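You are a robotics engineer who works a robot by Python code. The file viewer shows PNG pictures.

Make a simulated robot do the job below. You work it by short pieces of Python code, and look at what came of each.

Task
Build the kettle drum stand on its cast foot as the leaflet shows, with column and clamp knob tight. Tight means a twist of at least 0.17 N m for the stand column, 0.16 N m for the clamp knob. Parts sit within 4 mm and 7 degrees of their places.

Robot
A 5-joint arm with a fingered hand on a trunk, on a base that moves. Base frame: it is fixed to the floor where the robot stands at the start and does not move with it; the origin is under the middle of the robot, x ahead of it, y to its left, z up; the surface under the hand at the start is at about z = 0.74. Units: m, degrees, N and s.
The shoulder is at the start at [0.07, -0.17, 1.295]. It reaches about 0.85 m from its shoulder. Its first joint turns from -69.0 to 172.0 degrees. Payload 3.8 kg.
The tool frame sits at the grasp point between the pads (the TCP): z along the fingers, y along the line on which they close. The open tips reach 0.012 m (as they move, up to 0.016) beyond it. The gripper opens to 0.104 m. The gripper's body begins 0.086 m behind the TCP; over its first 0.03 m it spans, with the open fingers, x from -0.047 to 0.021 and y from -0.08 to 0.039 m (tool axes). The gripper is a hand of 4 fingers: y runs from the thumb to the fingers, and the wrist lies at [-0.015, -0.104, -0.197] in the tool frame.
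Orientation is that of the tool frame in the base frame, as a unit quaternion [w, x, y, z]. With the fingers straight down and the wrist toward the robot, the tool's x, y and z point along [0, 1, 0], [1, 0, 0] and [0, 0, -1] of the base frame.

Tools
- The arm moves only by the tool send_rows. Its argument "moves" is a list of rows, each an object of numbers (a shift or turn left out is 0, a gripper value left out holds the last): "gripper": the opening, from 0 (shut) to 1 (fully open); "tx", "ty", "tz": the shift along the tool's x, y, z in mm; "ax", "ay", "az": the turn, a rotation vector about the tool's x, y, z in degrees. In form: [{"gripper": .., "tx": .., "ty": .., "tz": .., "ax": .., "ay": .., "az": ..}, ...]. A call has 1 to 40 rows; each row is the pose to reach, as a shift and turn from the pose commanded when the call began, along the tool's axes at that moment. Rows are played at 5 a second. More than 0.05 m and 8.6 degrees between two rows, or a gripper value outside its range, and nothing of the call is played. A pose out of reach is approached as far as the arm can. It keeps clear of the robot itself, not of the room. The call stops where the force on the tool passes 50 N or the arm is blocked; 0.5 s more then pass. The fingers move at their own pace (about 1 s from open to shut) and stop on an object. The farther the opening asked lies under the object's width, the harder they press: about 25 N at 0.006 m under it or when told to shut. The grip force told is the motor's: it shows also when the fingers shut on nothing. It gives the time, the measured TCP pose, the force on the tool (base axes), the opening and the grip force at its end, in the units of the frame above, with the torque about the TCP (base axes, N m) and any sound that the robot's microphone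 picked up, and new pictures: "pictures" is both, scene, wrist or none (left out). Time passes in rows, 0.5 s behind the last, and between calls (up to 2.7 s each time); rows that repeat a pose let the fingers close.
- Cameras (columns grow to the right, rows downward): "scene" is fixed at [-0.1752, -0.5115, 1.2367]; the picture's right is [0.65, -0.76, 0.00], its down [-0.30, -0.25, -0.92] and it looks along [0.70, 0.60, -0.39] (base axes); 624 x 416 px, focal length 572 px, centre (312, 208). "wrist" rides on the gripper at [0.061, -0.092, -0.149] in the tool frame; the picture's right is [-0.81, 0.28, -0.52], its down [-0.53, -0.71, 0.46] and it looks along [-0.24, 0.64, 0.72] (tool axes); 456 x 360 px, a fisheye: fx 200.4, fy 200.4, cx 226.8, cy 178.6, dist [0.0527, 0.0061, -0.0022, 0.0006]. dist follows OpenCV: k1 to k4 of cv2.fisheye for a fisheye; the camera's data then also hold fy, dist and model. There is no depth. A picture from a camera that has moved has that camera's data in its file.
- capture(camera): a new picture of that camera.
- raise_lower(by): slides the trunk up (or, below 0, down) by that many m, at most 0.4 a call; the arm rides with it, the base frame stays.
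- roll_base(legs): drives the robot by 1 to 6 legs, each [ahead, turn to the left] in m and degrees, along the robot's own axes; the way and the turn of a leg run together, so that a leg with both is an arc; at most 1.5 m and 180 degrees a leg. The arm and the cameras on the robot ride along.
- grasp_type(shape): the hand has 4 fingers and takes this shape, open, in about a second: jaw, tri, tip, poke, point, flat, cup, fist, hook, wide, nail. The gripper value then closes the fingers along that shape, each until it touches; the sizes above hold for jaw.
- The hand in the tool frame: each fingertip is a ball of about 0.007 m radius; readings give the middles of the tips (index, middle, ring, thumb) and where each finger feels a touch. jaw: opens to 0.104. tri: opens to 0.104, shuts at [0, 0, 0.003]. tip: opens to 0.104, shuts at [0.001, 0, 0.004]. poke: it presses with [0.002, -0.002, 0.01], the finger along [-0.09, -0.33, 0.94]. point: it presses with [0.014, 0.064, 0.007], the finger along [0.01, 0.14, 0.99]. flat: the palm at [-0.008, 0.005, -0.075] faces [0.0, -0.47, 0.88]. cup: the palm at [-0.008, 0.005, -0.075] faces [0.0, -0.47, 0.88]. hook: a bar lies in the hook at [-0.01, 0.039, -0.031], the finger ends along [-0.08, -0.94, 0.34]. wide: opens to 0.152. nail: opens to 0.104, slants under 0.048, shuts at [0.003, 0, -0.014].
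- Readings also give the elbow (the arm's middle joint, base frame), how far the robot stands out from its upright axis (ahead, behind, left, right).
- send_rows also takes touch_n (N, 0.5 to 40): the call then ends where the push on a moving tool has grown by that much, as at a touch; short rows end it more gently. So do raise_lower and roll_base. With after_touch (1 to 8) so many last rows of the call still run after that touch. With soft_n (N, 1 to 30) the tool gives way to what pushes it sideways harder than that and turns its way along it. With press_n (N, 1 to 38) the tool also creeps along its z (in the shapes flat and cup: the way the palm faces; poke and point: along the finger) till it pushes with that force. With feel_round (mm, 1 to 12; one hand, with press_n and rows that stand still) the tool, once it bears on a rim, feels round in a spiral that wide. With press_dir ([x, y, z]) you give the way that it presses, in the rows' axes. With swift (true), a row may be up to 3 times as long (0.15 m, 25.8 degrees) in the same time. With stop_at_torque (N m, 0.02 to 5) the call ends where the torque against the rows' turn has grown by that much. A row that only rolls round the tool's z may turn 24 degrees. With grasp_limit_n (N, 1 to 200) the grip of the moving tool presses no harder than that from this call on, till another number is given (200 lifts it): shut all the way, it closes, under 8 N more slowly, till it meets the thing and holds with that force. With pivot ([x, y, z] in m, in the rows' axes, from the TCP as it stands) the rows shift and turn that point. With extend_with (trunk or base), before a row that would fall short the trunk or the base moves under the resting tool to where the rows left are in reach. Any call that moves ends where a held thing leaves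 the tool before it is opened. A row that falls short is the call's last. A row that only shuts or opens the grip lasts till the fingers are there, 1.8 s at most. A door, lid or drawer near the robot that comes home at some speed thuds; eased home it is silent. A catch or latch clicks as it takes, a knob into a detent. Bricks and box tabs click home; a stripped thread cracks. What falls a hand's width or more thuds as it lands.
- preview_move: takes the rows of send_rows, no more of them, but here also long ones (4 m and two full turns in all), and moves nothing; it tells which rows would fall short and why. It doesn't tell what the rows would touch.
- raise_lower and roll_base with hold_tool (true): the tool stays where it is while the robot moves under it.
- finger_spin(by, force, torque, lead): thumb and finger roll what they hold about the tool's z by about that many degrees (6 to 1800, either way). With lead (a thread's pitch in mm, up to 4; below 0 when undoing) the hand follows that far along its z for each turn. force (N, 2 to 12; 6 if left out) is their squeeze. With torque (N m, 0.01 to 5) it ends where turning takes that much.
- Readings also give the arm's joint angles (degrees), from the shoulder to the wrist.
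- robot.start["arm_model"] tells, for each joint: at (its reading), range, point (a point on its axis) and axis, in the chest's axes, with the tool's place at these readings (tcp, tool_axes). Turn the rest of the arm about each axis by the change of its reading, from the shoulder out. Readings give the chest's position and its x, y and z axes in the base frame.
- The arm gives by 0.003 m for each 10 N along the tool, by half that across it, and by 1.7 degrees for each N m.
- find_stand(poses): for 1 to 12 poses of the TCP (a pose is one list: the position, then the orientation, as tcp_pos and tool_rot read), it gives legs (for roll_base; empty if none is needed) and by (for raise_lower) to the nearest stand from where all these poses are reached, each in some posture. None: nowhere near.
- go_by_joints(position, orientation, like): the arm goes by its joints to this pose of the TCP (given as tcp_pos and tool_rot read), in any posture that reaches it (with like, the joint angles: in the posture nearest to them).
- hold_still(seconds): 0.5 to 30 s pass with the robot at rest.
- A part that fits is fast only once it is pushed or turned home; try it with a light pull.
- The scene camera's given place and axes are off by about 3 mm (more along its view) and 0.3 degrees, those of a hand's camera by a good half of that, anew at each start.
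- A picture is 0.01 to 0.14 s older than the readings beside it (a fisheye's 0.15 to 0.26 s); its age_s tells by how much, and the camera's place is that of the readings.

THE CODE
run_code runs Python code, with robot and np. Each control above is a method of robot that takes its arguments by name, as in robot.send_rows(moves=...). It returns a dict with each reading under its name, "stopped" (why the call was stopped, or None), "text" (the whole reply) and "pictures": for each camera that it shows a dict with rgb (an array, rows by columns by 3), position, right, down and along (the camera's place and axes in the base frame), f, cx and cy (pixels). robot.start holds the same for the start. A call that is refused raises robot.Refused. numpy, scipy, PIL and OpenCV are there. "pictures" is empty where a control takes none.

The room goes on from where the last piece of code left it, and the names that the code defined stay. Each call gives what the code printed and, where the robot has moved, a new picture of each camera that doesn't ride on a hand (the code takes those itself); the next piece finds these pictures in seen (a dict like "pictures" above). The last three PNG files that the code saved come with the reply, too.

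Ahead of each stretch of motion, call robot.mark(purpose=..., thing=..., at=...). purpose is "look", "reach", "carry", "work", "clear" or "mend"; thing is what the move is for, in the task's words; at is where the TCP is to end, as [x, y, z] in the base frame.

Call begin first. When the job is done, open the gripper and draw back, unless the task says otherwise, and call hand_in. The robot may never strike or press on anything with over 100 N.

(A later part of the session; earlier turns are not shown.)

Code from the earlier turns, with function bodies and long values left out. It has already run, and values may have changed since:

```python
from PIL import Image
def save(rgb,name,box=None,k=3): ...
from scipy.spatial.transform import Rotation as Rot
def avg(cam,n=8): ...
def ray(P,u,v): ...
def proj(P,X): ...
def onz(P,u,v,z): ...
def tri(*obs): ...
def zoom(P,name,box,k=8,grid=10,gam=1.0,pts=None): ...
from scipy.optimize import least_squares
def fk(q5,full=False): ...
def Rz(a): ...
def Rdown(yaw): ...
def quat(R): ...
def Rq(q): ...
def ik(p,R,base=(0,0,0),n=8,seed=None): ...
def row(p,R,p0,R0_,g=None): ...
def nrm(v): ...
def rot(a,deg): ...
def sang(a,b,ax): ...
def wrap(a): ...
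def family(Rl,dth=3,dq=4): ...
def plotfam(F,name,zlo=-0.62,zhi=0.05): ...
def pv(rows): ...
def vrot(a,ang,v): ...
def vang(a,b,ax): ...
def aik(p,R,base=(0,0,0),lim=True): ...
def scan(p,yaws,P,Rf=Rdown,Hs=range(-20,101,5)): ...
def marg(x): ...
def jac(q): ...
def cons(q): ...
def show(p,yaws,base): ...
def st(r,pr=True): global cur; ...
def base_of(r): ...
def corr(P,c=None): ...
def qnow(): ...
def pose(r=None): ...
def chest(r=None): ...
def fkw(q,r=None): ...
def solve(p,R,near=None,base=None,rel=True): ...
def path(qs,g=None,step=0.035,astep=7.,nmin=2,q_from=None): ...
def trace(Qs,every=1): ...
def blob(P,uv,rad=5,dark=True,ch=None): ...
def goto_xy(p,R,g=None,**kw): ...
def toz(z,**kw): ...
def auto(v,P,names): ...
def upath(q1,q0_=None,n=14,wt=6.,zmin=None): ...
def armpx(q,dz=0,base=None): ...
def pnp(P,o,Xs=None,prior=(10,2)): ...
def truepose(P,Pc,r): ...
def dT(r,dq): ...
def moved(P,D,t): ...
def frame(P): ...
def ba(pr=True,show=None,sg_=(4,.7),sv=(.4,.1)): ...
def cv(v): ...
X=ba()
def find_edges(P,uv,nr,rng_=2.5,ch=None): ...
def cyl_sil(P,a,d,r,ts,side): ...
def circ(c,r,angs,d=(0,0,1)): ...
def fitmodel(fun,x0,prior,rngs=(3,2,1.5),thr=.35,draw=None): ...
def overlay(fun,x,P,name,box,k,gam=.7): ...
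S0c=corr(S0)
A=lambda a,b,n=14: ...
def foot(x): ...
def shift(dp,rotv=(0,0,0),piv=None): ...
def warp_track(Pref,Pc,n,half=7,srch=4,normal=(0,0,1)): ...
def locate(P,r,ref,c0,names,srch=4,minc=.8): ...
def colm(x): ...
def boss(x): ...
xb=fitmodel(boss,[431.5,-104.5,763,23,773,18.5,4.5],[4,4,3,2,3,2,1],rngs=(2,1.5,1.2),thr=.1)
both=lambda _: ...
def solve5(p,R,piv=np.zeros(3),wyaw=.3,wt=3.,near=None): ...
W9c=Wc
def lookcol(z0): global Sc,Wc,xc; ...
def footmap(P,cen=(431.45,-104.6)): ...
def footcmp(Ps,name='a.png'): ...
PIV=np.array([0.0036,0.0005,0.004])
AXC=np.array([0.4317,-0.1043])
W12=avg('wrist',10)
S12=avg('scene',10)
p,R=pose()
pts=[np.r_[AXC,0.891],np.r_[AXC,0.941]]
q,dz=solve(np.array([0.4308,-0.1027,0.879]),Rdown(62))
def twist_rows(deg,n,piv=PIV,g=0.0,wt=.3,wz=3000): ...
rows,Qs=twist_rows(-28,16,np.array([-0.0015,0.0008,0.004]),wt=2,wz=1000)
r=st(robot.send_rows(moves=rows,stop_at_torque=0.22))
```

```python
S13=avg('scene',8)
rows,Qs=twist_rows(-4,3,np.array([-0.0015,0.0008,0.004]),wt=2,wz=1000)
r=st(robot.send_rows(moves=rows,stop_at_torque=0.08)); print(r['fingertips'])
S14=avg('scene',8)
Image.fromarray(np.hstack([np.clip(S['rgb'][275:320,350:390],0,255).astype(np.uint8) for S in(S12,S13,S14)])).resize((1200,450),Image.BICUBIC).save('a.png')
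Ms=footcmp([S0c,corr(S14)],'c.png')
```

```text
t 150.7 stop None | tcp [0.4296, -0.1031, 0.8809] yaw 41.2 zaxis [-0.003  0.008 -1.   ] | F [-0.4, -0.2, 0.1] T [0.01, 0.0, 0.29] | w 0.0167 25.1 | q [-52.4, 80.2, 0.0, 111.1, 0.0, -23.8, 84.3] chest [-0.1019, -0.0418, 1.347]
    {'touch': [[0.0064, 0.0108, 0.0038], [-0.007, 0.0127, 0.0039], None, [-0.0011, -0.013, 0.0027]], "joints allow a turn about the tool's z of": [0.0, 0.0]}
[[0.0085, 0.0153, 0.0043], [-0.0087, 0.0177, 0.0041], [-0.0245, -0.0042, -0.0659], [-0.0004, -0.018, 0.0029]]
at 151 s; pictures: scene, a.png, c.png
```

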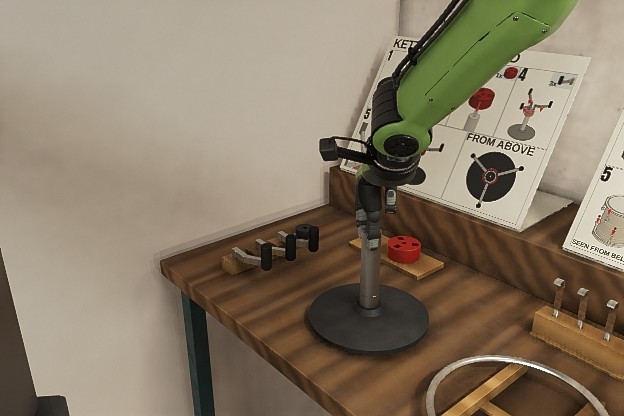

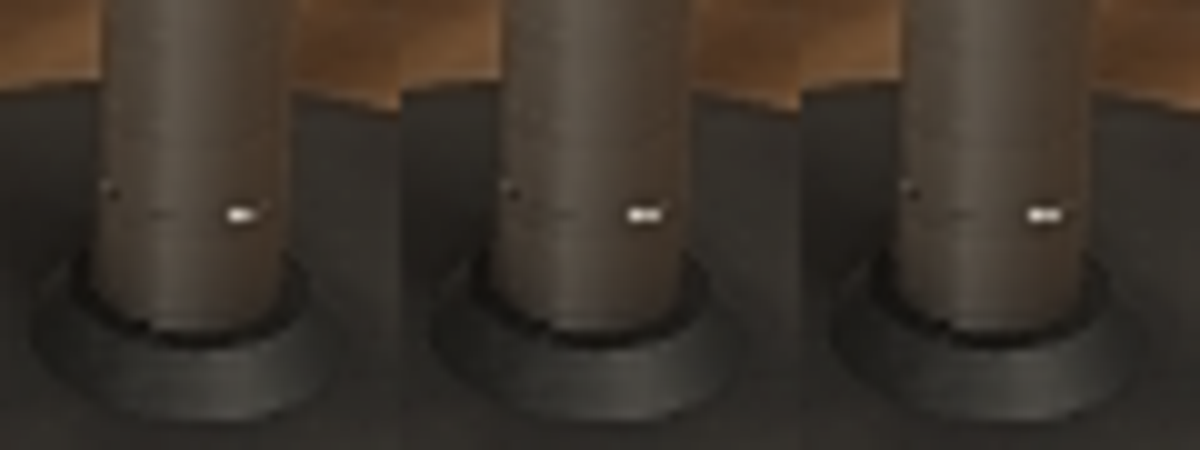

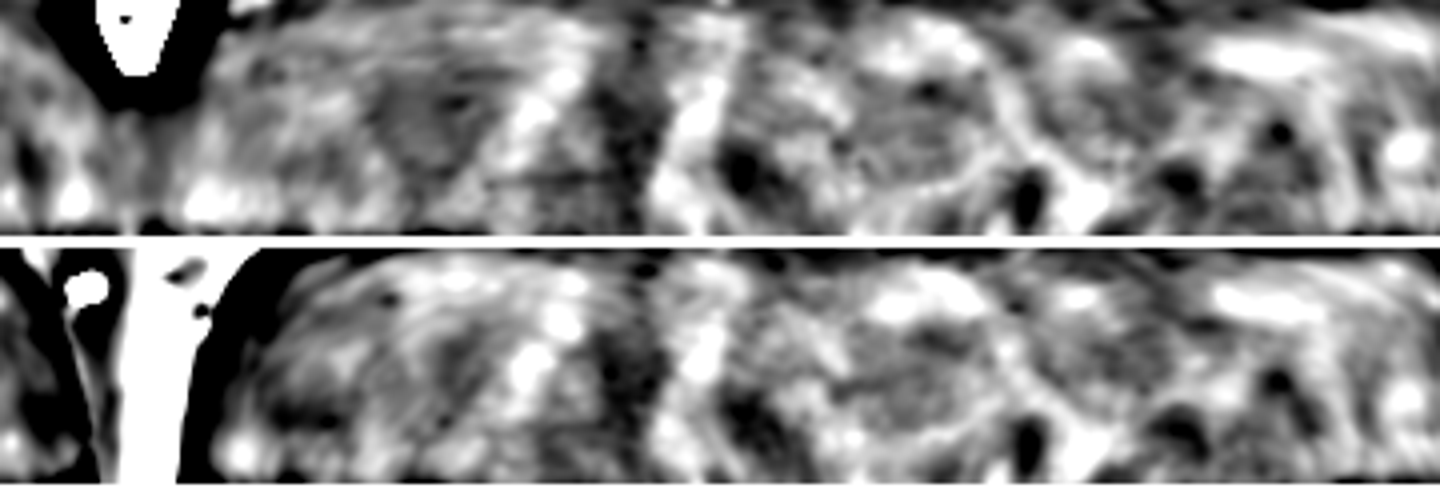

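```python
PB=base_of(cur)[:2]; print(PB)
dl=np.mean([X['r%d'%i]-X['e%d'%i] for i in(1,2,3)],0); DEL=np.degrees(np.arctan2(dl[1],dl[0])); print('arm heading',DEL,dl)
hd=lambda a:np.array([np.cos(np.radians(a)),np.sin(np.radians(a)),0])
def opts(p,yaw,H):
    return [x for x in aik(p,Rdown(yaw),(PB[0],PB[1],H)) if x[5]>.9 and x[2]>15]
def fmt(xs): return ' / '.join('%s z%.2f m%.0f'%(x[:5].round(0).astype(int),x[5],marg(x)) for x in xs)
for H in(54,57,60,63,66,70):
    print('H',H)
    for i in(1,2,3):
        p=X['e%d'%i]+hd(DEL)*0.022;p[2]=0.782
        print('  pick',i,'-',fmt(opts(p,DEL+90,H)),'|| +',fmt(opts(p,DEL-90,H)))
    print('  knob',[ (y,fmt(opts(X['knob'],y,H))) for y in(40,70)])
for eps in(-20,-10,0,10):
    print('eps',eps)
    for H in(40,46,52,57,62):
        s=''
        for th,yaw in((-120+eps,-30+eps),(eps,90+eps),(120+eps,30+eps)):
            s+=' || %d: '%yaw+fmt(opts(np.r_[AXC,0.96]+hd(th)*0.035,yaw,H))
        print('  H',H,s)
```

```text
(-0.10224705, -0.0421599)
arm heading -99.58205768233299 [-0.01637912 -0.09702391  0.04081555]
H 54
  pick 1 -  || + 
  pick 2 -  || + [-45 144  72  86  43] z0.92 m3
  pick 3 -  || + 
  knob [(40, '[-63 137  87 -10 149] z1.11 m3'), (70, '[-46 130  82  21 118] z1.00 m17')]
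H 57
  pick 1 -  || + [-53 140  86  64  39] z1.05 m7
  pick 2 -  || + [-57 139  74  74  37] z1.04 m8
  pick 3 - [  12   34  107 -103   64] z1.15 m12 || + [-57 139  57  90  37] z0.97 m8
  knob [(40, '[-63 132  87 -11 147] z1.12 m3'), (70, '[-48 124  82  18 114] z1.03 m18')]
H 60
  pick 1 -  || + [-59 136  85  60  36] z1.10 m7
  pick 2 - [   7   35  117 -111   70] z1.14 m4 || + [-61 135  73  70  34] z1.08 m5
  pick 3 - [  5  35 101 -93  71] z1.21 m22 || + [-63 134  58  84  33] z1.04 m3
  knob [(40, '[-64 127  87 -12 144] z1.14 m2'), (70, '[-50 119  81  16 111] z1.06 m16')]
H 63
  pick 1 -  || + [-63 132  84  57  34] z1.13 m3
  pick 2 - [  -1   36  112 -101   77] z1.20 m14 || + [-65 131  71  68  32] z1.11 m1
  pick 3 - [  0  36  95 -85  76] z1.26 m30 || + [-66 131  58  82  31] z1.07 m0
  knob [(40, '[-64 122  87 -13 142] z1.15 m2'), (70, '[-51 114  80  14 108] z1.09 m15')]
H 66
  pick 1 - [  -4   36  123 -112   81] z1.16 m3 || + [-66 128  82  56  32] z1.15 m0
  pick 2 - [ -7  37 107 -92  83] z1.24 m23 || + 
  pick 3 - [ -4  36  90 -78  81] z1.30 m37 || + 
  knob [(40, '[-64 117  86 -13 139] z1.16 m2'), (70, '[-52 108  79  14 105] z1.12 m14')]
H 70
  pick 1 - [ -13   38  117 -100   90] z1.23 m15 || + 
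  pick 2 - [-11  38 100 -85  89] z1.29 m30 || + 
  pick 3 - [ -7  37  83 -71  86] z1.34 m44 || + 
  knob [(40, '[-63 109  85 -14 135] z1.18 m3'), (70, '[-53 102  77  13 102] z1.14 m13')]
eps -20
  H 40  || -50:  || 70: [-53 101  99   8  77] z1.37 m13 || 10: 
  H 46  || -50: [ -19   38  116 -104  107] z1.44 m11 || 70: [-55  91  95  10  71] z1.41 m11 || 10: 
  H 52  || -50:  || 70: [-56  81  89  12  67] z1.45 m10 || 10: [-64  96 124 -58 133] z1.40 m2
  H 57  || -50:  || 70: [-56  74  84  15  63] z1.47 m10 || 10: 
  H 62  || -50:  || 70:  || 10: 
eps -10
  H 40  || -40: [ -15   38  124 -107   91] z1.38 m8 || 80: [-54 104  96  17  72] z1.36 m12 || 20: [-61 118 128 -51 135] z1.35 m5
  H 46  || -40: [-24  40 115 -94 102] z1.45 m21 || 80: [-56  95  92  18  67] z1.40 m10 || 20: [-58  99 126 -52 121] z1.37 m8
  H 52  || -40: [-30  41 107 -85 111] z1.50 m30 || 80: [-58  86  87  20  63] z1.43 m8 || 20: [-52  75 120 -49 101] z1.42 m14
  H 57  || -40:  || 80: [-58  79  82  22  60] z1.46 m8 || 20: 
  H 62  || -40:  || 80: [-58  72  77  25  57] z1.48 m8 || 20: 
eps 0
  H 40  || -30: [-20  40 121 -93  87] z1.41 m22 || 90: [-54 108  94  25  67] z1.34 m12 || 30: [-55 106 127 -44 115] z1.35 m11
  H 46  || -30: [-28  42 114 -84  97] z1.46 m30 || 90: [-57  99  90  25  62] z1.39 m9 || 30: [-54  88 123 -43 101] z1.39 m12
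  H 52  || -30: [-34  44 108 -77 107] z1.50 m32 || 90: [-59  90  85  27  58] z1.42 m7 || 30: [-49  67 114 -38  84] z1.45 m17
  H 57  || -30:  || 90: [-60  83  81  29  56] z1.44 m6 || 30: 
  H 62  || -30:  || 90: [-60  77  76  31  53] z1.46 m6 || 30: 
eps 10
  H 40  || -20: [-23  40 116 -80  81] z1.44 m28 || 100: [-55 112  91  33  62] z1.33 m11 || 40: [-53 100 125 -34 100] z1.36 m13
  H 46  || -20: [-30  44 112 -74  92] z1.47 m32 || 100: [-59 103  87  33  58] z1.37 m7 || 40: [-53  83 119 -33  88] z1.40 m13
  H 52  || -20: [-38  48 109 -69 103] z1.49 m28 || 100: [-61  95  83  33  54] z1.41 m5 || 40: [-50  67 110 -28  76] z1.46 m16
  H 57  || -20:  || 100: [-62  88  79  35  51] z1.43 m4 || 40: 
  H 62  || -20:  || 100: [-63  81  75  37  49] z1.45 m3 || 40:
at 151 s; pictures: none, as the robot has not moved
```

```python
print('ledge foot',[onz(S0c,u,v,0.741).round(3) for u,v in((340,209),(365,220),(430,249),(454,260))])
HUB=X['hub'].copy(); tgB=np.r_[HUB[:2],0.770]
for yaw in(30,35,40,45):
    q,dz=solve(tgB,Rdown(yaw),near=np.array([-55,120,80,0,125])); print(yaw,q.round(0),cur['chest position'][2]+dz)
robot.mark(purpose='clear',thing='stand column',at=[0.43,-0.103,0.96])
st(robot.send_rows(moves=[{'gripper':0.35},{'gripper':0.55}]))
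toz(0.955)
q,dz=solve(tgB,Rdown(36),near=np.array([-55,120,80,0,125]))
rows,Qs=path(upath(q,n=6),g=0.8,step=0.035); trace(Qs); print(pv(rows))
```

```text
ledge foot [array([0.742, 0.19 , 0.741]), array([0.729, 0.113, 0.741]), array([ 0.7  , -0.058,  0.741]), array([ 0.689, -0.113,  0.741])]
30 [-60. 121.  85.  -6. 134.] 1.1331583782831798
35 [-57. 119.  84.  -1. 128.] 1.1221114381403043
40 [-55. 118.  83.   3. 122.] 1.1121730771673188
45 [-53. 117.  81.   8. 117.] 1.102656958632675
t 152.5 stop None | tcp [0.4297, -0.1036, 0.881] yaw 40.7 zaxis [ 0.002  0.008 -1.   ] | F [0.9, -0.4, 0.1] T [0.04, 0.0, 0.01] | w 0.0562 0.0 | q [-52.3, 80.2, 0.0, 111.3, 0.0, -24.3, 84.6] chest [-0.1019, -0.042, 1.347]
    {'mean force': [-0.13, 0.28, -0.03], "joints allow a turn about the tool's z of": [0.0, 0.0]}
t 154.0 stop None | tcp [0.4306, -0.1024, 0.9546] yaw 40.7 zaxis [-0.001  0.007 -1.   ] | F [-0.1, 0.6, 0.2] T [-0.03, -0.03, 0.03] | w 0.0562 0.0 | q [-52.5, 80.5, 0.0, 111.3, 0.0, -24.3, 84.9] chest [-0.1016, -0.0432, 1.4199]
    [-53.  83. 110. -23.  87.] [ 0.44  -0.102  0.959] tilt 0.2 yaw 41
    [-53.  87. 108. -21.  91.] [ 0.46  -0.099  0.968] tilt 0.1 yaw 41
    [-53.  93. 104. -17.  97.] [ 0.49  -0.092  0.983] tilt 0.0 yaw 41
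    [-54.  99. 101. -14. 103.] [ 0.518 -0.085  0.999] tilt 0.0 yaw 41
    [-54. 104.  97. -11. 109.] [ 0.546 -0.076  1.016] tilt 0.0 yaw 40
    [-55. 109.  93.  -7. 115.] [ 0.573 -0.067  1.033] tilt 0.0 yaw 39
    [-56. 114.  88.  -4. 121.] [ 0.6   -0.057  1.051] tilt 0.0 yaw 38
    [-56. 117.  85.  -2. 125.] [ 0.617 -0.049  1.063] tilt 0.0 yaw 37
    [-57. 118.  84.  -1. 127.] [ 0.625 -0.044  1.069] tilt 0.0 yaw 36
    [-57. 118.  84.  -1. 127.] [ 0.625 -0.044  1.069] tilt 0.0 yaw 36
every row is in reach
at 154 s; pictures: scene
```

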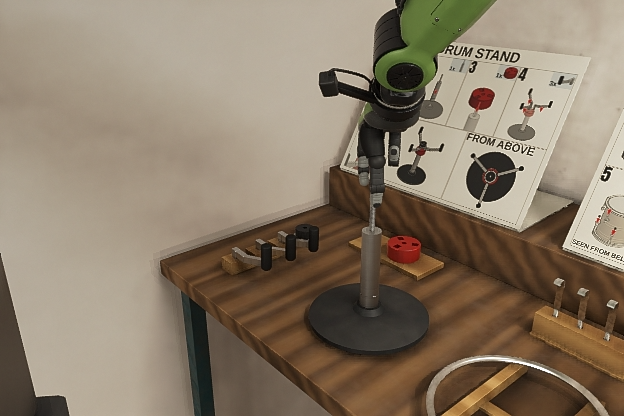

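```python
robot.mark(purpose='reach',thing='red hub',at=tgB.tolist())
st(robot.send_rows(moves=rows)); print(cur['fingertips'])
toz(0.80)
```

```text
t 156.1 stop None | tcp [0.6253, -0.0433, 1.0703] yaw 35.7 zaxis [-0.003  0.004 -1.   ] | F [-0.2, -1.0, -0.5] T [0.0, 0.04, 0.0] | w 0.0824 0.1 | q [-56.6, 118.5, 0.0, 83.9, 0.0, -0.7, 126.9] chest [-0.1019, -0.0428, 1.4204]
    {"joints allow a turn about the tool's z of": [0.0, 0.0]}
[[0.0092, 0.0494, 0.0036], [-0.0087, 0.048, 0.0039], [-0.0256, -0.0073, -0.055], [0.0005, -0.0499, 0.003]]
t 159.7 stop None | tcp [0.6255, -0.0442, 0.8018] yaw 35.9 zaxis [ 0.003  0.001 -1.   ] | F [-0.1, -0.2, -0.1] T [0.0, 0.01, -0.02] | w 0.0824 0.1 | q [-56.7, 118.5, 0.0, 83.9, 0.0, -0.8, 126.9] chest [-0.1025, -0.0429, 1.1519]
at 160 s; pictures: scene
```

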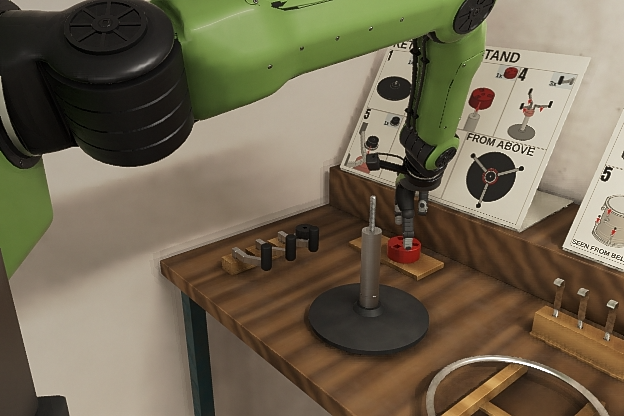

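```python
W15=avg('wrist',10); S15=avg('scene',10); R15=cur
p,R=pose()
zoom(W15,'a.png',(150,160,280,290),9,gam=.7,pts=proj(corr(W15),[X[n] for n in('hub','h1','h2','h3','bc1','bc2','bc3')]))
zoom(S15,'b.png',(360,180,460,290),9,gam=.7,pts=proj(corr(S15),[p+R@np.array(t) for t in cur['fingertips']]))
zoom(W15,'c.png',(0,0,456,360),3,grid=20,gam=.8,pts=proj(corr(W15),list(X.values())))
```

```text
at 160 s; pictures: a.png, b.png, c.png
```

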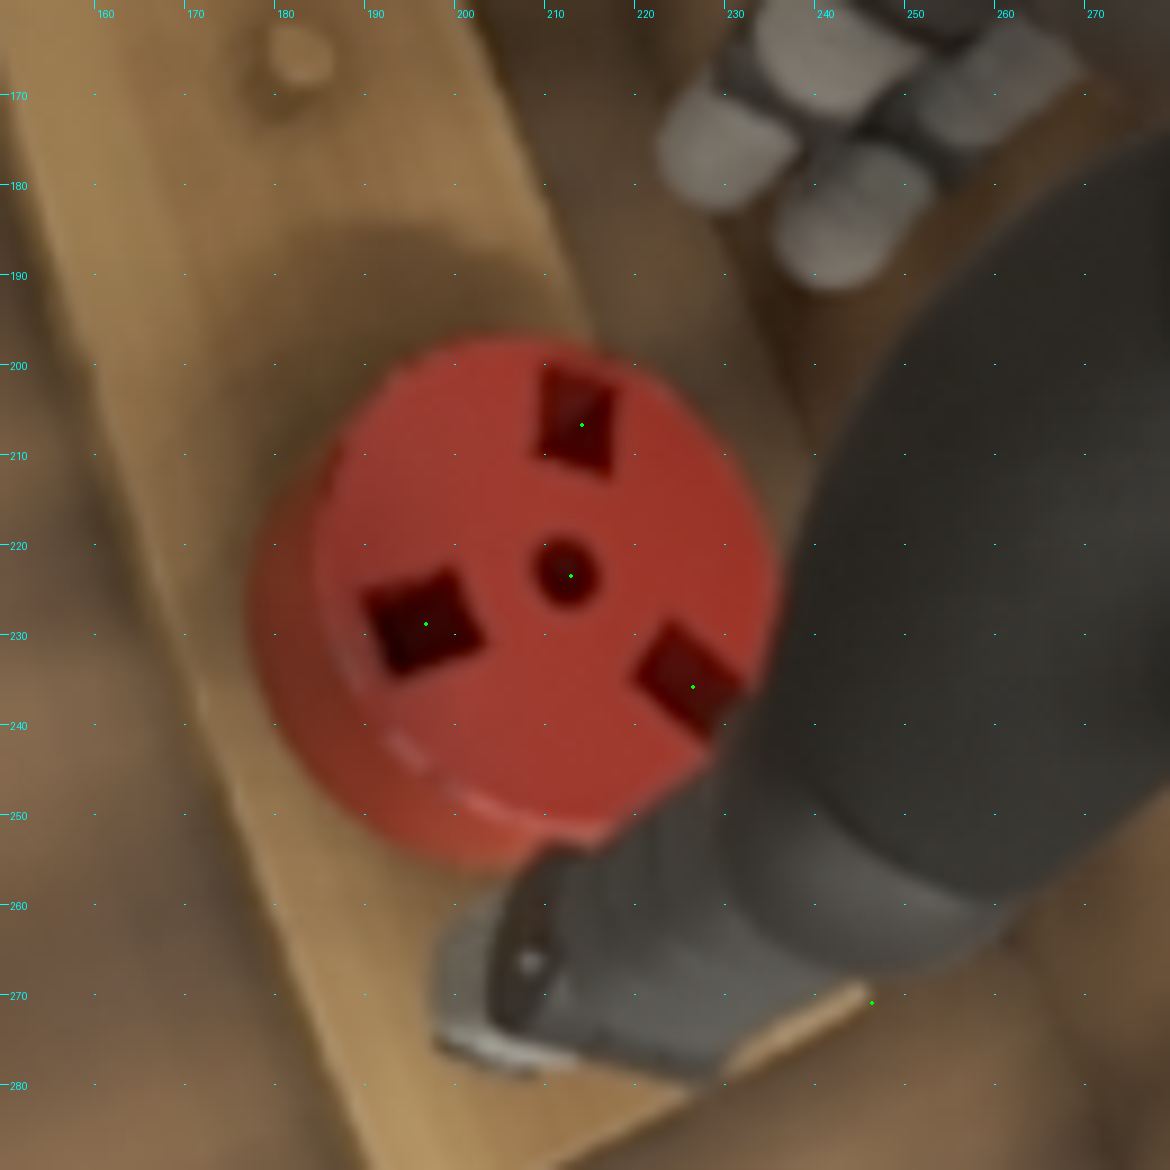

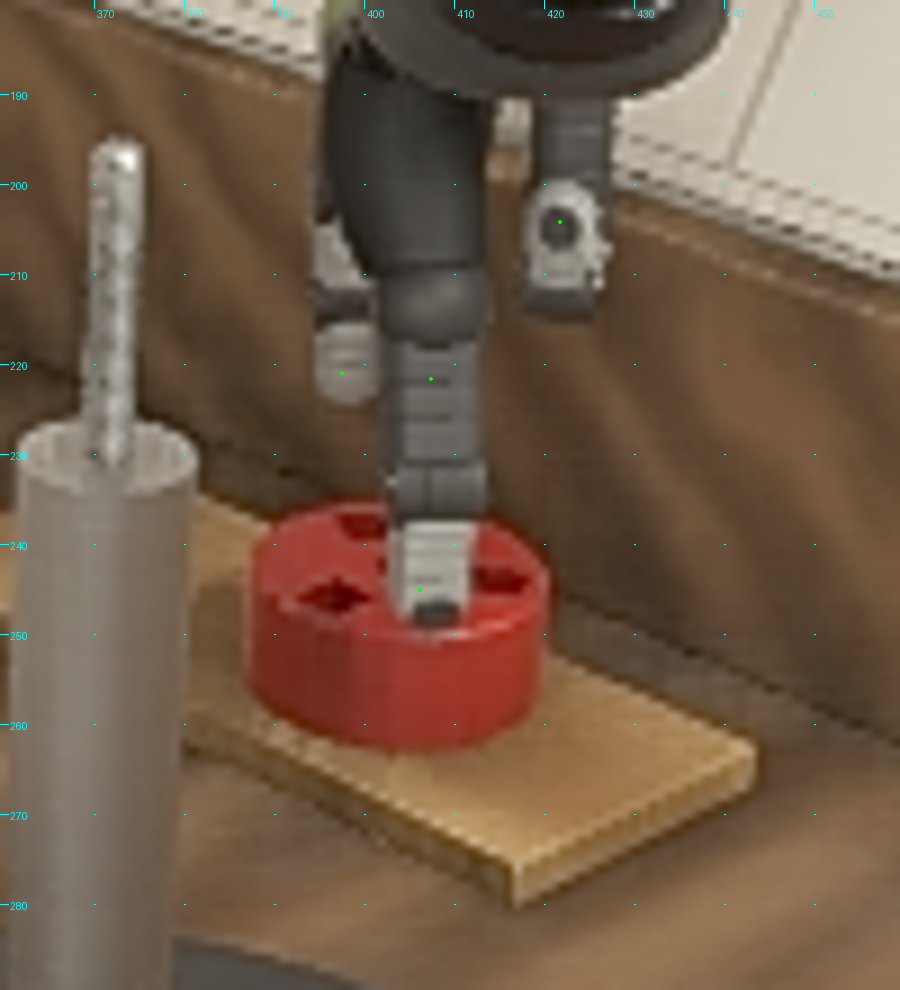

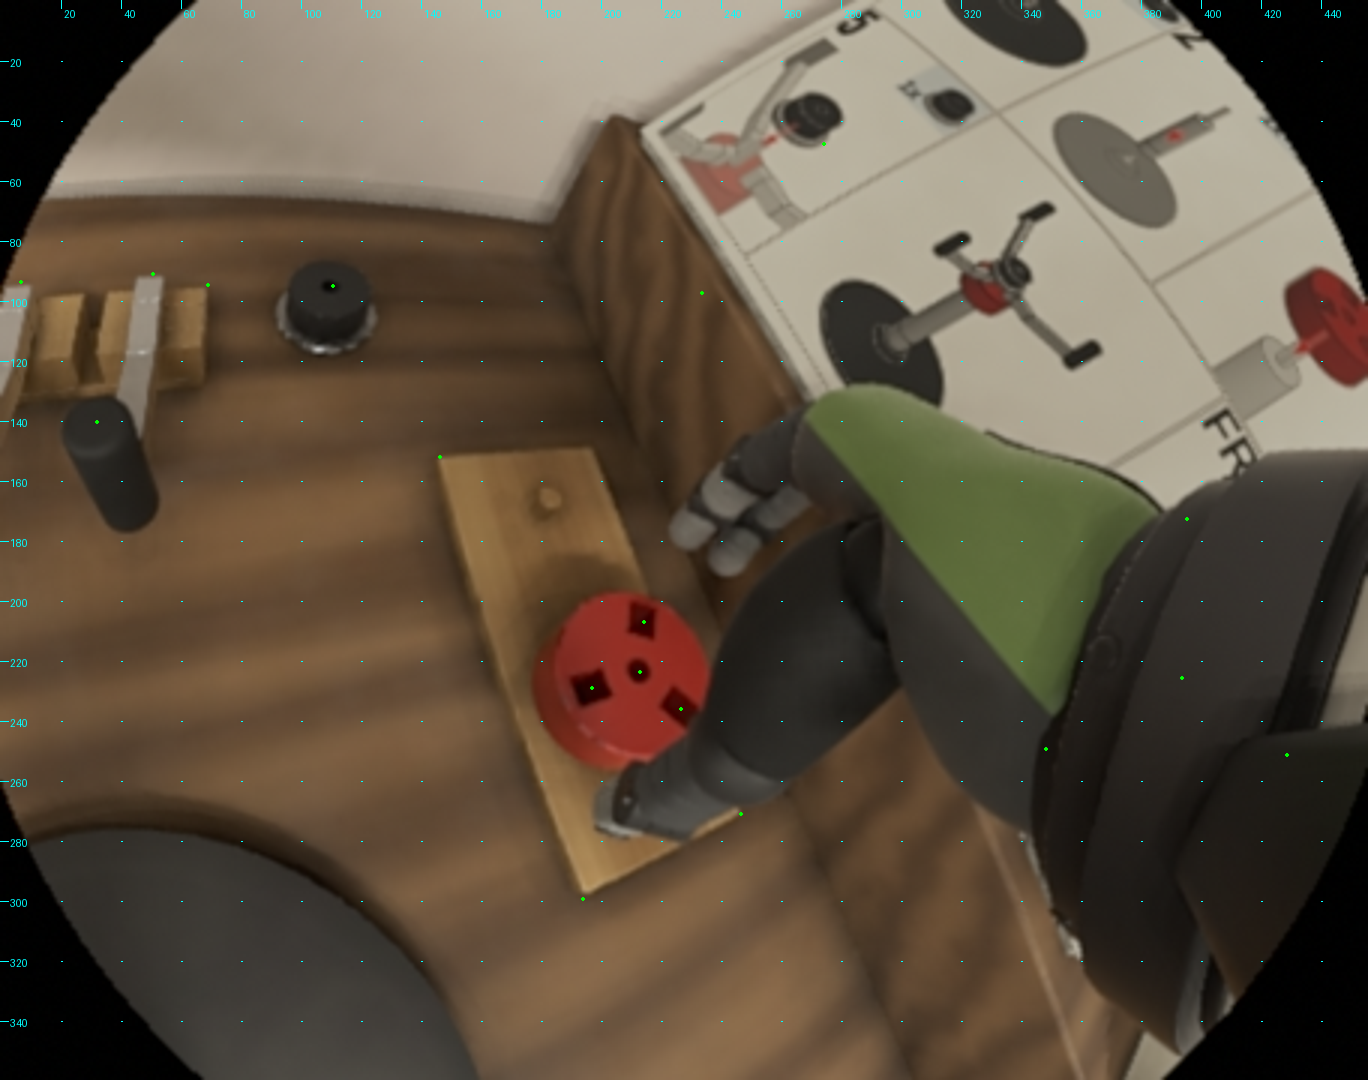

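```python
toz(0.770)
st(robot.send_rows(moves=[{'gripper':0.0},{'gripper':0.0}])); print(cur['fingertips'])
```

```text
t 160.7 stop None | tcp [0.6251, -0.0426, 0.7692] yaw 35.9 zaxis [ 0.002  0.004 -1.   ] | F [0.5, 0.2, 0.6] T [0.0, 0.0, -0.03] | w 0.0824 0.1 | q [-56.4, 118.3, 0.0, 84.0, 0.0, -0.8, 126.7] chest [-0.1017, -0.0437, 1.1189]
t 162.7 stop None | tcp [0.6253, -0.0429, 0.7687] yaw 35.7 zaxis [-0.002  0.005 -1.   ] | F [-0.1, -0.1, -0.4] T [0.0, 0.01, -0.01] | w 0.0464 25.5 | q [-56.5, 118.3, 0.0, 84.0, 0.0, -0.8, 126.8] chest [-0.1014, -0.0437, 1.1189]
    {'mean force': [0.07, -0.08, -0.07], 'touch': [[0.0081, 0.0287, 0.0038], [-0.0095, 0.0293, 0.0036], None, [-0.0003, -0.0284, 0.0036]], "joints allow a turn about the tool's z of": [0.0, 0.0]}
[[0.0095, 0.0321, 0.004], [-0.0097, 0.0338, 0.0038], [-0.0253, -0.0069, -0.0606], [0.0003, -0.0326, 0.0028]]
at 163 s; pictures: scene
```

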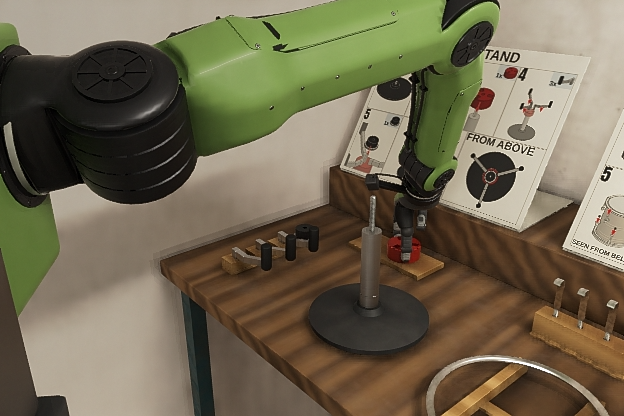

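```python
W16=avg('wrist',10); S16=avg('scene',10); R16=cur
def sq(c,th,a,n=5,m=.75):
    e1=hd(th);e2=hd(th+90);t=np.linspace(-m,m,n)[:,None]*a
    return [c+e1*a+t*e2,c+e2*a-t*e1,c-e1*a-t*e2,c-e2*a+t*e1]
def hubfun(P,socks=(0,1,2),rim=None):
    def fun(x):
        c=np.array(x[:3])/1000; o=[(P,circ(c,x[4]/1000,A(0,340,18)),(1,0,0))]
        for k in socks: o+=[(P,s,(1,0,0)) for s in sq(c+hd(x[3]+120*k)*x[5]/1000,x[3]+120*k,x[6]/1000)]
        if rim: o+=[(P,circ(c,x[7]/1000,A(*rim,16)),(1,-1,-.3))]
        return o
    return fun
f15=hubfun(corr(W15),(0,1,2),(0,60)); xh=fitmodel(f15,[625.7,-44.2,778.6,52,4.4,19,5.8,30],[3,3,.01,5,1,1,1,1],rngs=(2,1.5,1.2))
overlay(f15,xh,f15(xh)[0][0],'b.png',(170,185,250,265),12)
f16=hubfun(corr(W16),(0,1),(0,60)); xh2=fitmodel(f16,xh,[3,3,.01,5,1,1,1,1],rngs=(3,2,1.2))
overlay(f16,xh2,f16(xh2)[0][0],'a.png',(170,160,270,260),10)
p,R=pose(); HUBT=R.T@(xh2[:3]/1000-p); print('hub top centre in tool',HUBT*1000)
for yaw in(-20,-25,-30):
    q,dz=solve(np.r_[AXC,0.975],Rdown(yaw),near=np.array([-25,40,110,-80,90])); print(yaw,q.round(0),cur['chest position'][2]+dz)
```

```text
fit [625.41 -43.63 778.6   52.42   3.86  17.82   4.86  28.83] sd [0.08 0.07 0.01 0.25 0.09 0.13 0.08 0.16] res [(18, 0.07), (1, 1.44), (5, 0.15), (5, 0.03), (5, 0.1), 0, (5, 0.04), (5, 0.08), (5, 0.29), (3, 0.5), (5, 0.01), (5, 0.15), (5, 0.12), (16, 0.19)]
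fit [624.96 -43.63 778.6   51.65   3.99  18.02   5.06  28.19] sd [0.09 0.08 0.01 0.29 0.09 0.15 0.08 0.18] res [(18, 0.06), (1, 1.22), (5, 0.11), (5, 0.12), (5, 0.08), 0, (5, 0.09), (5, 0.03), (5, 0.19), (12, 0.2)]
hub top centre in tool [-0.34143215 -0.69005729 -9.90315861]
-20 [-24.  41. 113. -80.  86.] 1.4709435104910547
-25 [-22.  40. 114. -85.  89.] 1.4627588815363104
-30 [-20.  40. 114. -90.  92.] 1.4552932087304826
at 163 s; pictures: b.png, a.png
```

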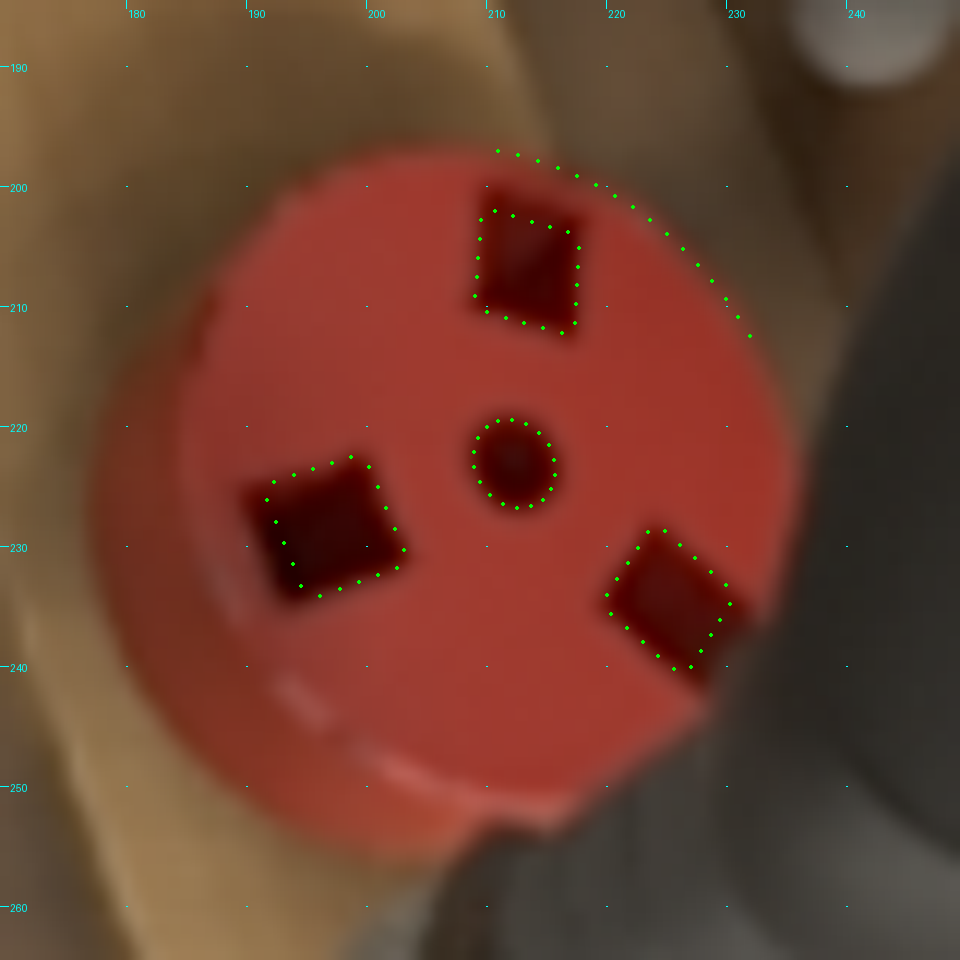

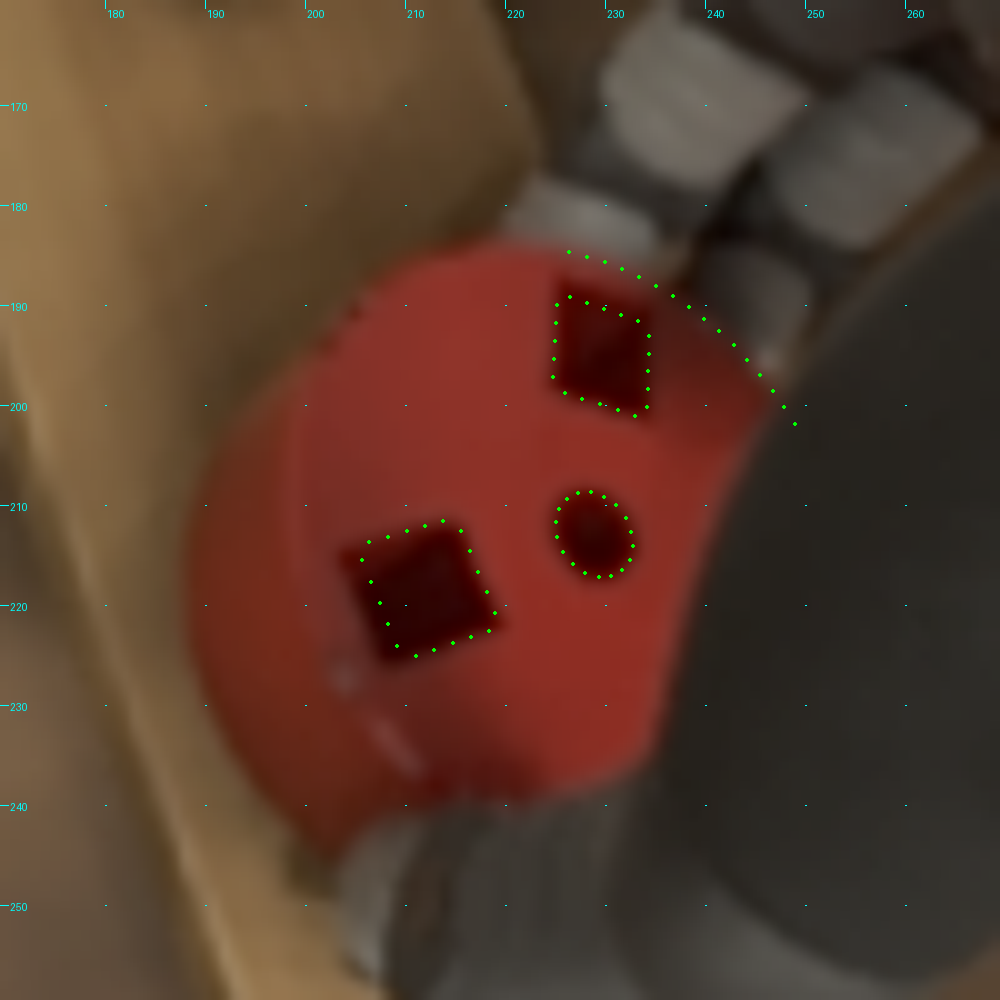

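```python
YH=-22
hover=np.r_[AXC,0.981]-Rdown(YH)@np.r_[HUBT[:2],0]
q,dz=solve(hover,Rdown(YH),near=np.array([-25,40,110,-80,90])); print(q,dz,cur['chest position'][2]+dz)
robot.mark(purpose='carry',thing='red hub',at=[float(AXC[0]),float(AXC[1]),0.908])
st(robot.raise_lower(by=round(dz,4))); print(cur['fingertips'])
q,dz=solve(hover,Rdown(YH),near=np.array([-25,40,110,-80,90])); print(q,dz)
rows,Qs=path(upath(q,wt=2.),step=0.032,astep=7); trace(Qs); print(pv(rows))
```

```text
[-22.8626655   40.72347167 113.16430023 -81.9872632   87.2210544 ] 0.35521452294398004 1.47411452294398
t 167.3 stop None | tcp [0.6267, -0.043, 1.1229] yaw 36.0 zaxis [-0.002  0.005 -1.   ] | F [0.0, 0.4, -0.9] T [0.04, -0.04, 0.04] | w 0.0455 25.2 | q [-56.3, 118.2, 0.0, 83.9, 0.0, -0.6, 126.6] chest [-0.1016, -0.0427, 1.4712]
    {'touch': [[0.0074, 0.028, 0.0036], [-0.0075, 0.0288, 0.0044], None, [0.0007, -0.028, 0.0026]]}
[[0.0095, 0.0321, 0.004], [-0.008, 0.0335, 0.0036], [-0.0243, -0.004, -0.0662], [0.0003, -0.0326, 0.0028]]
[-22.9334809   40.77677726 113.38249832 -82.1477926   87.29046267] 0.0014316714826703991
    [-56. 117.  85.  -2. 125.] [ 0.619 -0.048  1.116] tilt 0.3 yaw 36
    [-56. 114.  88.  -5. 123.] [ 0.605 -0.058  1.103] tilt 0.2 yaw 35
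    [-56. 110.  92.  -9. 120.] [ 0.583 -0.071  1.084] tilt 0.1 yaw 35
    [-56. 106.  96. -14. 116.] [ 0.56  -0.085  1.066] tilt 0.1 yaw 33
    [-55. 101.  99. -18. 113.] [ 0.536 -0.098  1.05 ] tilt 0.2 yaw 32
    [-55.  95. 103. -23. 109.] [ 0.512 -0.111  1.034] tilt 0.2 yaw 29
    [-54.  89. 107. -29. 105.] [ 0.487 -0.124  1.019] tilt 0.4 yaw 25
    [-53.  81. 110. -36. 102.] [ 0.461 -0.136  1.005] tilt 0.7 yaw 20
    [-50.  72. 113. -43.  98.] [ 0.439 -0.145  0.993] tilt 1.1 yaw 13
    [-46.  64. 114. -51.  95.] [ 0.426 -0.147  0.984] tilt 1.4 yaw 6
    [-42.  57. 115. -58.  93.] [ 0.419 -0.144  0.978] tilt 1.6 yaw -1
    [-37.  51. 115. -66.  91.] [ 0.419 -0.136  0.974] tilt 1.5 yaw -8
    [-30.  46. 115. -74.  89.] [ 0.424 -0.123  0.975] tilt 1.1 yaw -15
    [-25.  42. 114. -79.  88.] [ 0.429 -0.111  0.977] tilt 0.5 yaw -20
    [-23.  41. 113. -82.  87.] [ 0.431 -0.105  0.979] tilt 0.0 yaw -22
    [-23.  41. 113. -82.  87.] [ 0.431 -0.105  0.979] tilt 0.0 yaw -22
every row is in reach
at 167 s; pictures: scene
```

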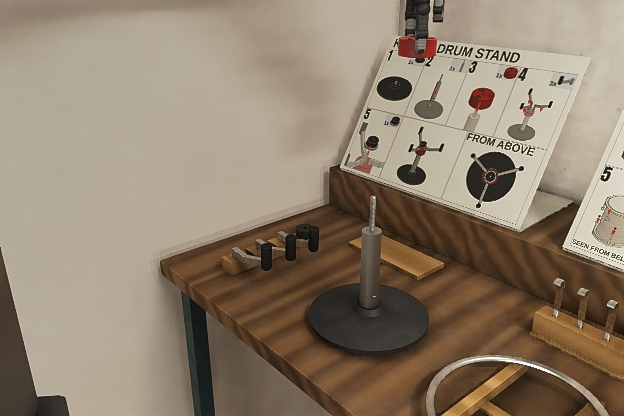

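```python
st(robot.send_rows(moves=rows+[rows[-1]]))
toz(0.965)
```

```text
t 170.7 stop None | tcp [0.433, -0.1067, 0.9808] yaw -22.0 zaxis [-0.001 -0.003 -1.   ] | F [-0.6, 0.2, -1.2] T [0.0, -0.02, -0.02] | w 0.0451 24.9 | q [-23.1, 40.8, 0.0, 113.1, 0.0, -81.7, 87.2] chest [-0.1016, -0.0432, 1.4744]
    {'touch': [[0.0079, 0.0284, 0.004], [-0.007, 0.0289, 0.0035], None, [0.0013, -0.0279, 0.0022]], "joints allow a turn about the tool's z of": [0.0, 0.0]}
t 171.5 stop None | tcp [0.4303, -0.1072, 0.9639] yaw -22.0 zaxis [-0.002 -0.001 -1.   ] | F [-0.6, -0.3, -1.7] T [-0.02, 0.0, -0.01] | w 0.045 25.1 | q [-23.1, 40.7, 0.0, 113.1, 0.0, -81.7, 87.2] chest [-0.102, -0.0436, 1.4584]
    {'touch': [[0.0085, 0.0278, 0.0042], [-0.0062, 0.0294, 0.0036], None, [0.0003, -0.0278, 0.0031]]}
at 171 s; pictures: scene
```

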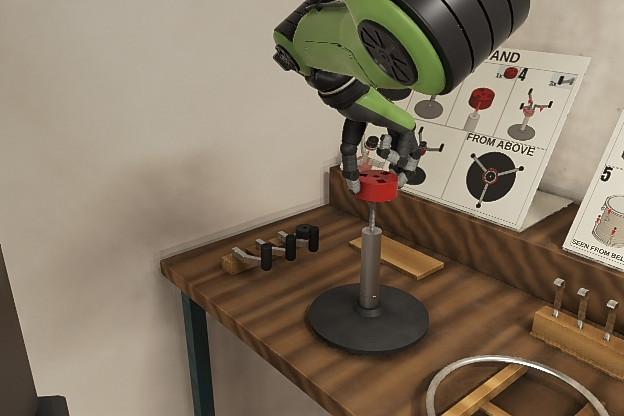

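```python
W17=avg('wrist',10); S17=avg('scene',10); R17=cur
LMS=['knob','bc1','bc2','bc3','e2','e3','r1','r2','r3','blk3','Lc','La','Lb','Ld']
W17c,c17,o17=locate(W17,R17,W9c,np.zeros(6),LMS); S17c=corr(S17)
pt,Rt,_=truepose(W17,W17c,R17); print('hub top centre by hand',(pt+Rt@HUBT)*1000)
zoom(W17c,'a.png',(150,170,270,280),10,gam=.7); zoom(S17c,'b.png',(335,145,410,240),12,gam=.7)
```

```text
landmarks ['knob', 'bc1', 'bc2', 'bc3', 'e2', 'e3', 'r1', 'r2', 'r3', 'blk3', 'Lc', 'La', 'Lb', 'Ld'] res 0.18 1.0 true-read [ 0.9 -1.8  1.4] [-0.22 -0.03 -0.52]
hub top centre by hand [ 430.41907154 -109.01843683  975.24540054]
at 171 s; pictures: a.png, b.png
```

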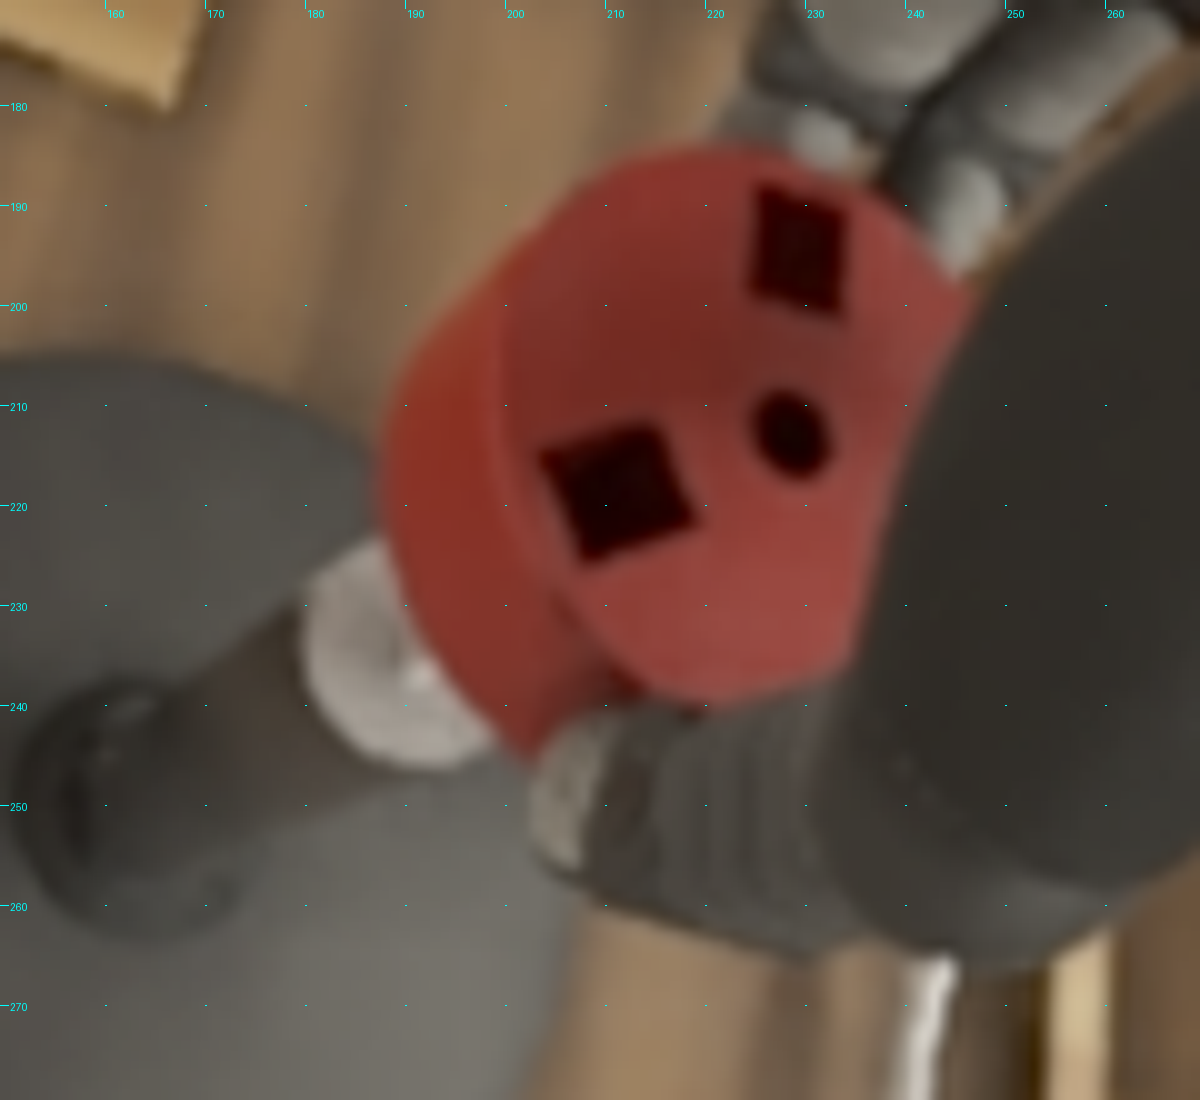

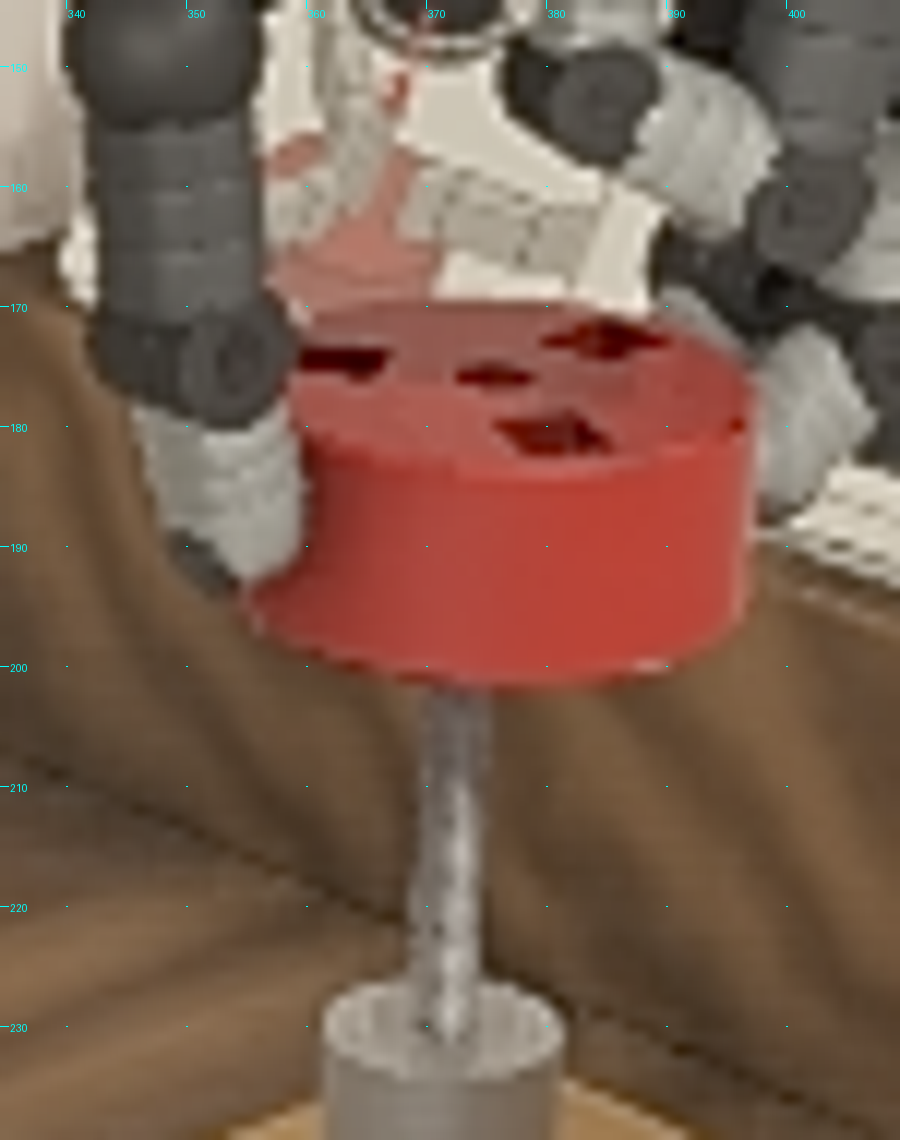

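```python
def axisfun(Wc,Sc,wa=(60,215),wb=(60,250)):
    def fun(x):
        C=lambda z:np.r_[x[:2],z]/1000
        return [(Wc,circ(C(x[2]),x[3]/1000,A(*wa,20))),(Wc,circ(C(x[4]),x[5]/1000,A(*wb,20))),
          (Sc,cyl_sil(Sc,C(800),(0,0,1),x[6]/1000,A(0,.085,25),1)),(Sc,cyl_sil(Sc,C(800),(0,0,1),x[6]/1000,A(0,.085,25),-1)),(Sc,circ(C(x[2]),x[6]/1000,A(150,280,12)))]
    return fun
fa=axisfun(W17c,S17c); xa=fitmodel(fa,[431.7,-104.3,891,14,764,23.9,14],[3,3,3,1,3,1,1],rngs=(2.5,1.5,1.2),thr=.15)
hw=blob(W17,(228.7,212.9),6.5,ch=0); hs=blob(S17,(375.6,175.7),4,ch=0); print(hw,hs)
Hc,res=tri((W17c,*hw),(S17c,*hs)); print(Hc*1000,res)
def lateral(P,uv,a,z):
    """signed horizontal distance of the ray from the vertical axis through a, and its normal"""
    r=ray(P,*uv); n=nrm(np.array([r[1],-r[0],0])); return float((P['position']-np.r_[a,z])@n*1000),n[:2]
d1,n1=lateral(W17c,hw,xa[:2]/1000,0); d2,n2=lateral(S17c,hs,xa[:2]/1000,0); off=np.linalg.solve([n1,n2],[d1,d2]); print(d1,n1,d2,n2,'offset',off)
overlay(fa,xa,W17c,'a.png',(140,200,230,280),12);overlay(fa,xa,S17c,'b.png',(345,160,405,300),9)
```

```text
fit [ 432.07 -104.31  891.43   14.83  762.54   23.93   13.9 ] sd [0.13 0.1  0.19 0.13 1.11 0.19 0.09] res [(20, 0.11), (20, 0.09), (24, 0.2), (23, 0.24), (12, 0.08)]
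(228.57, 212.75) (375.68, 175.74)
[ 432.71449285 -107.11218567  973.15663096] [array([ 0.3, -0.2]), array([-0.2,  0.1])]
1.1168267751590732 [-0.82640616 -0.56307448] 2.9439311837460074 [ 0.55609758 -0.83111701] offset [ 0.72946463 -3.05405574]
at 171 s; pictures: a.png, b.png
```

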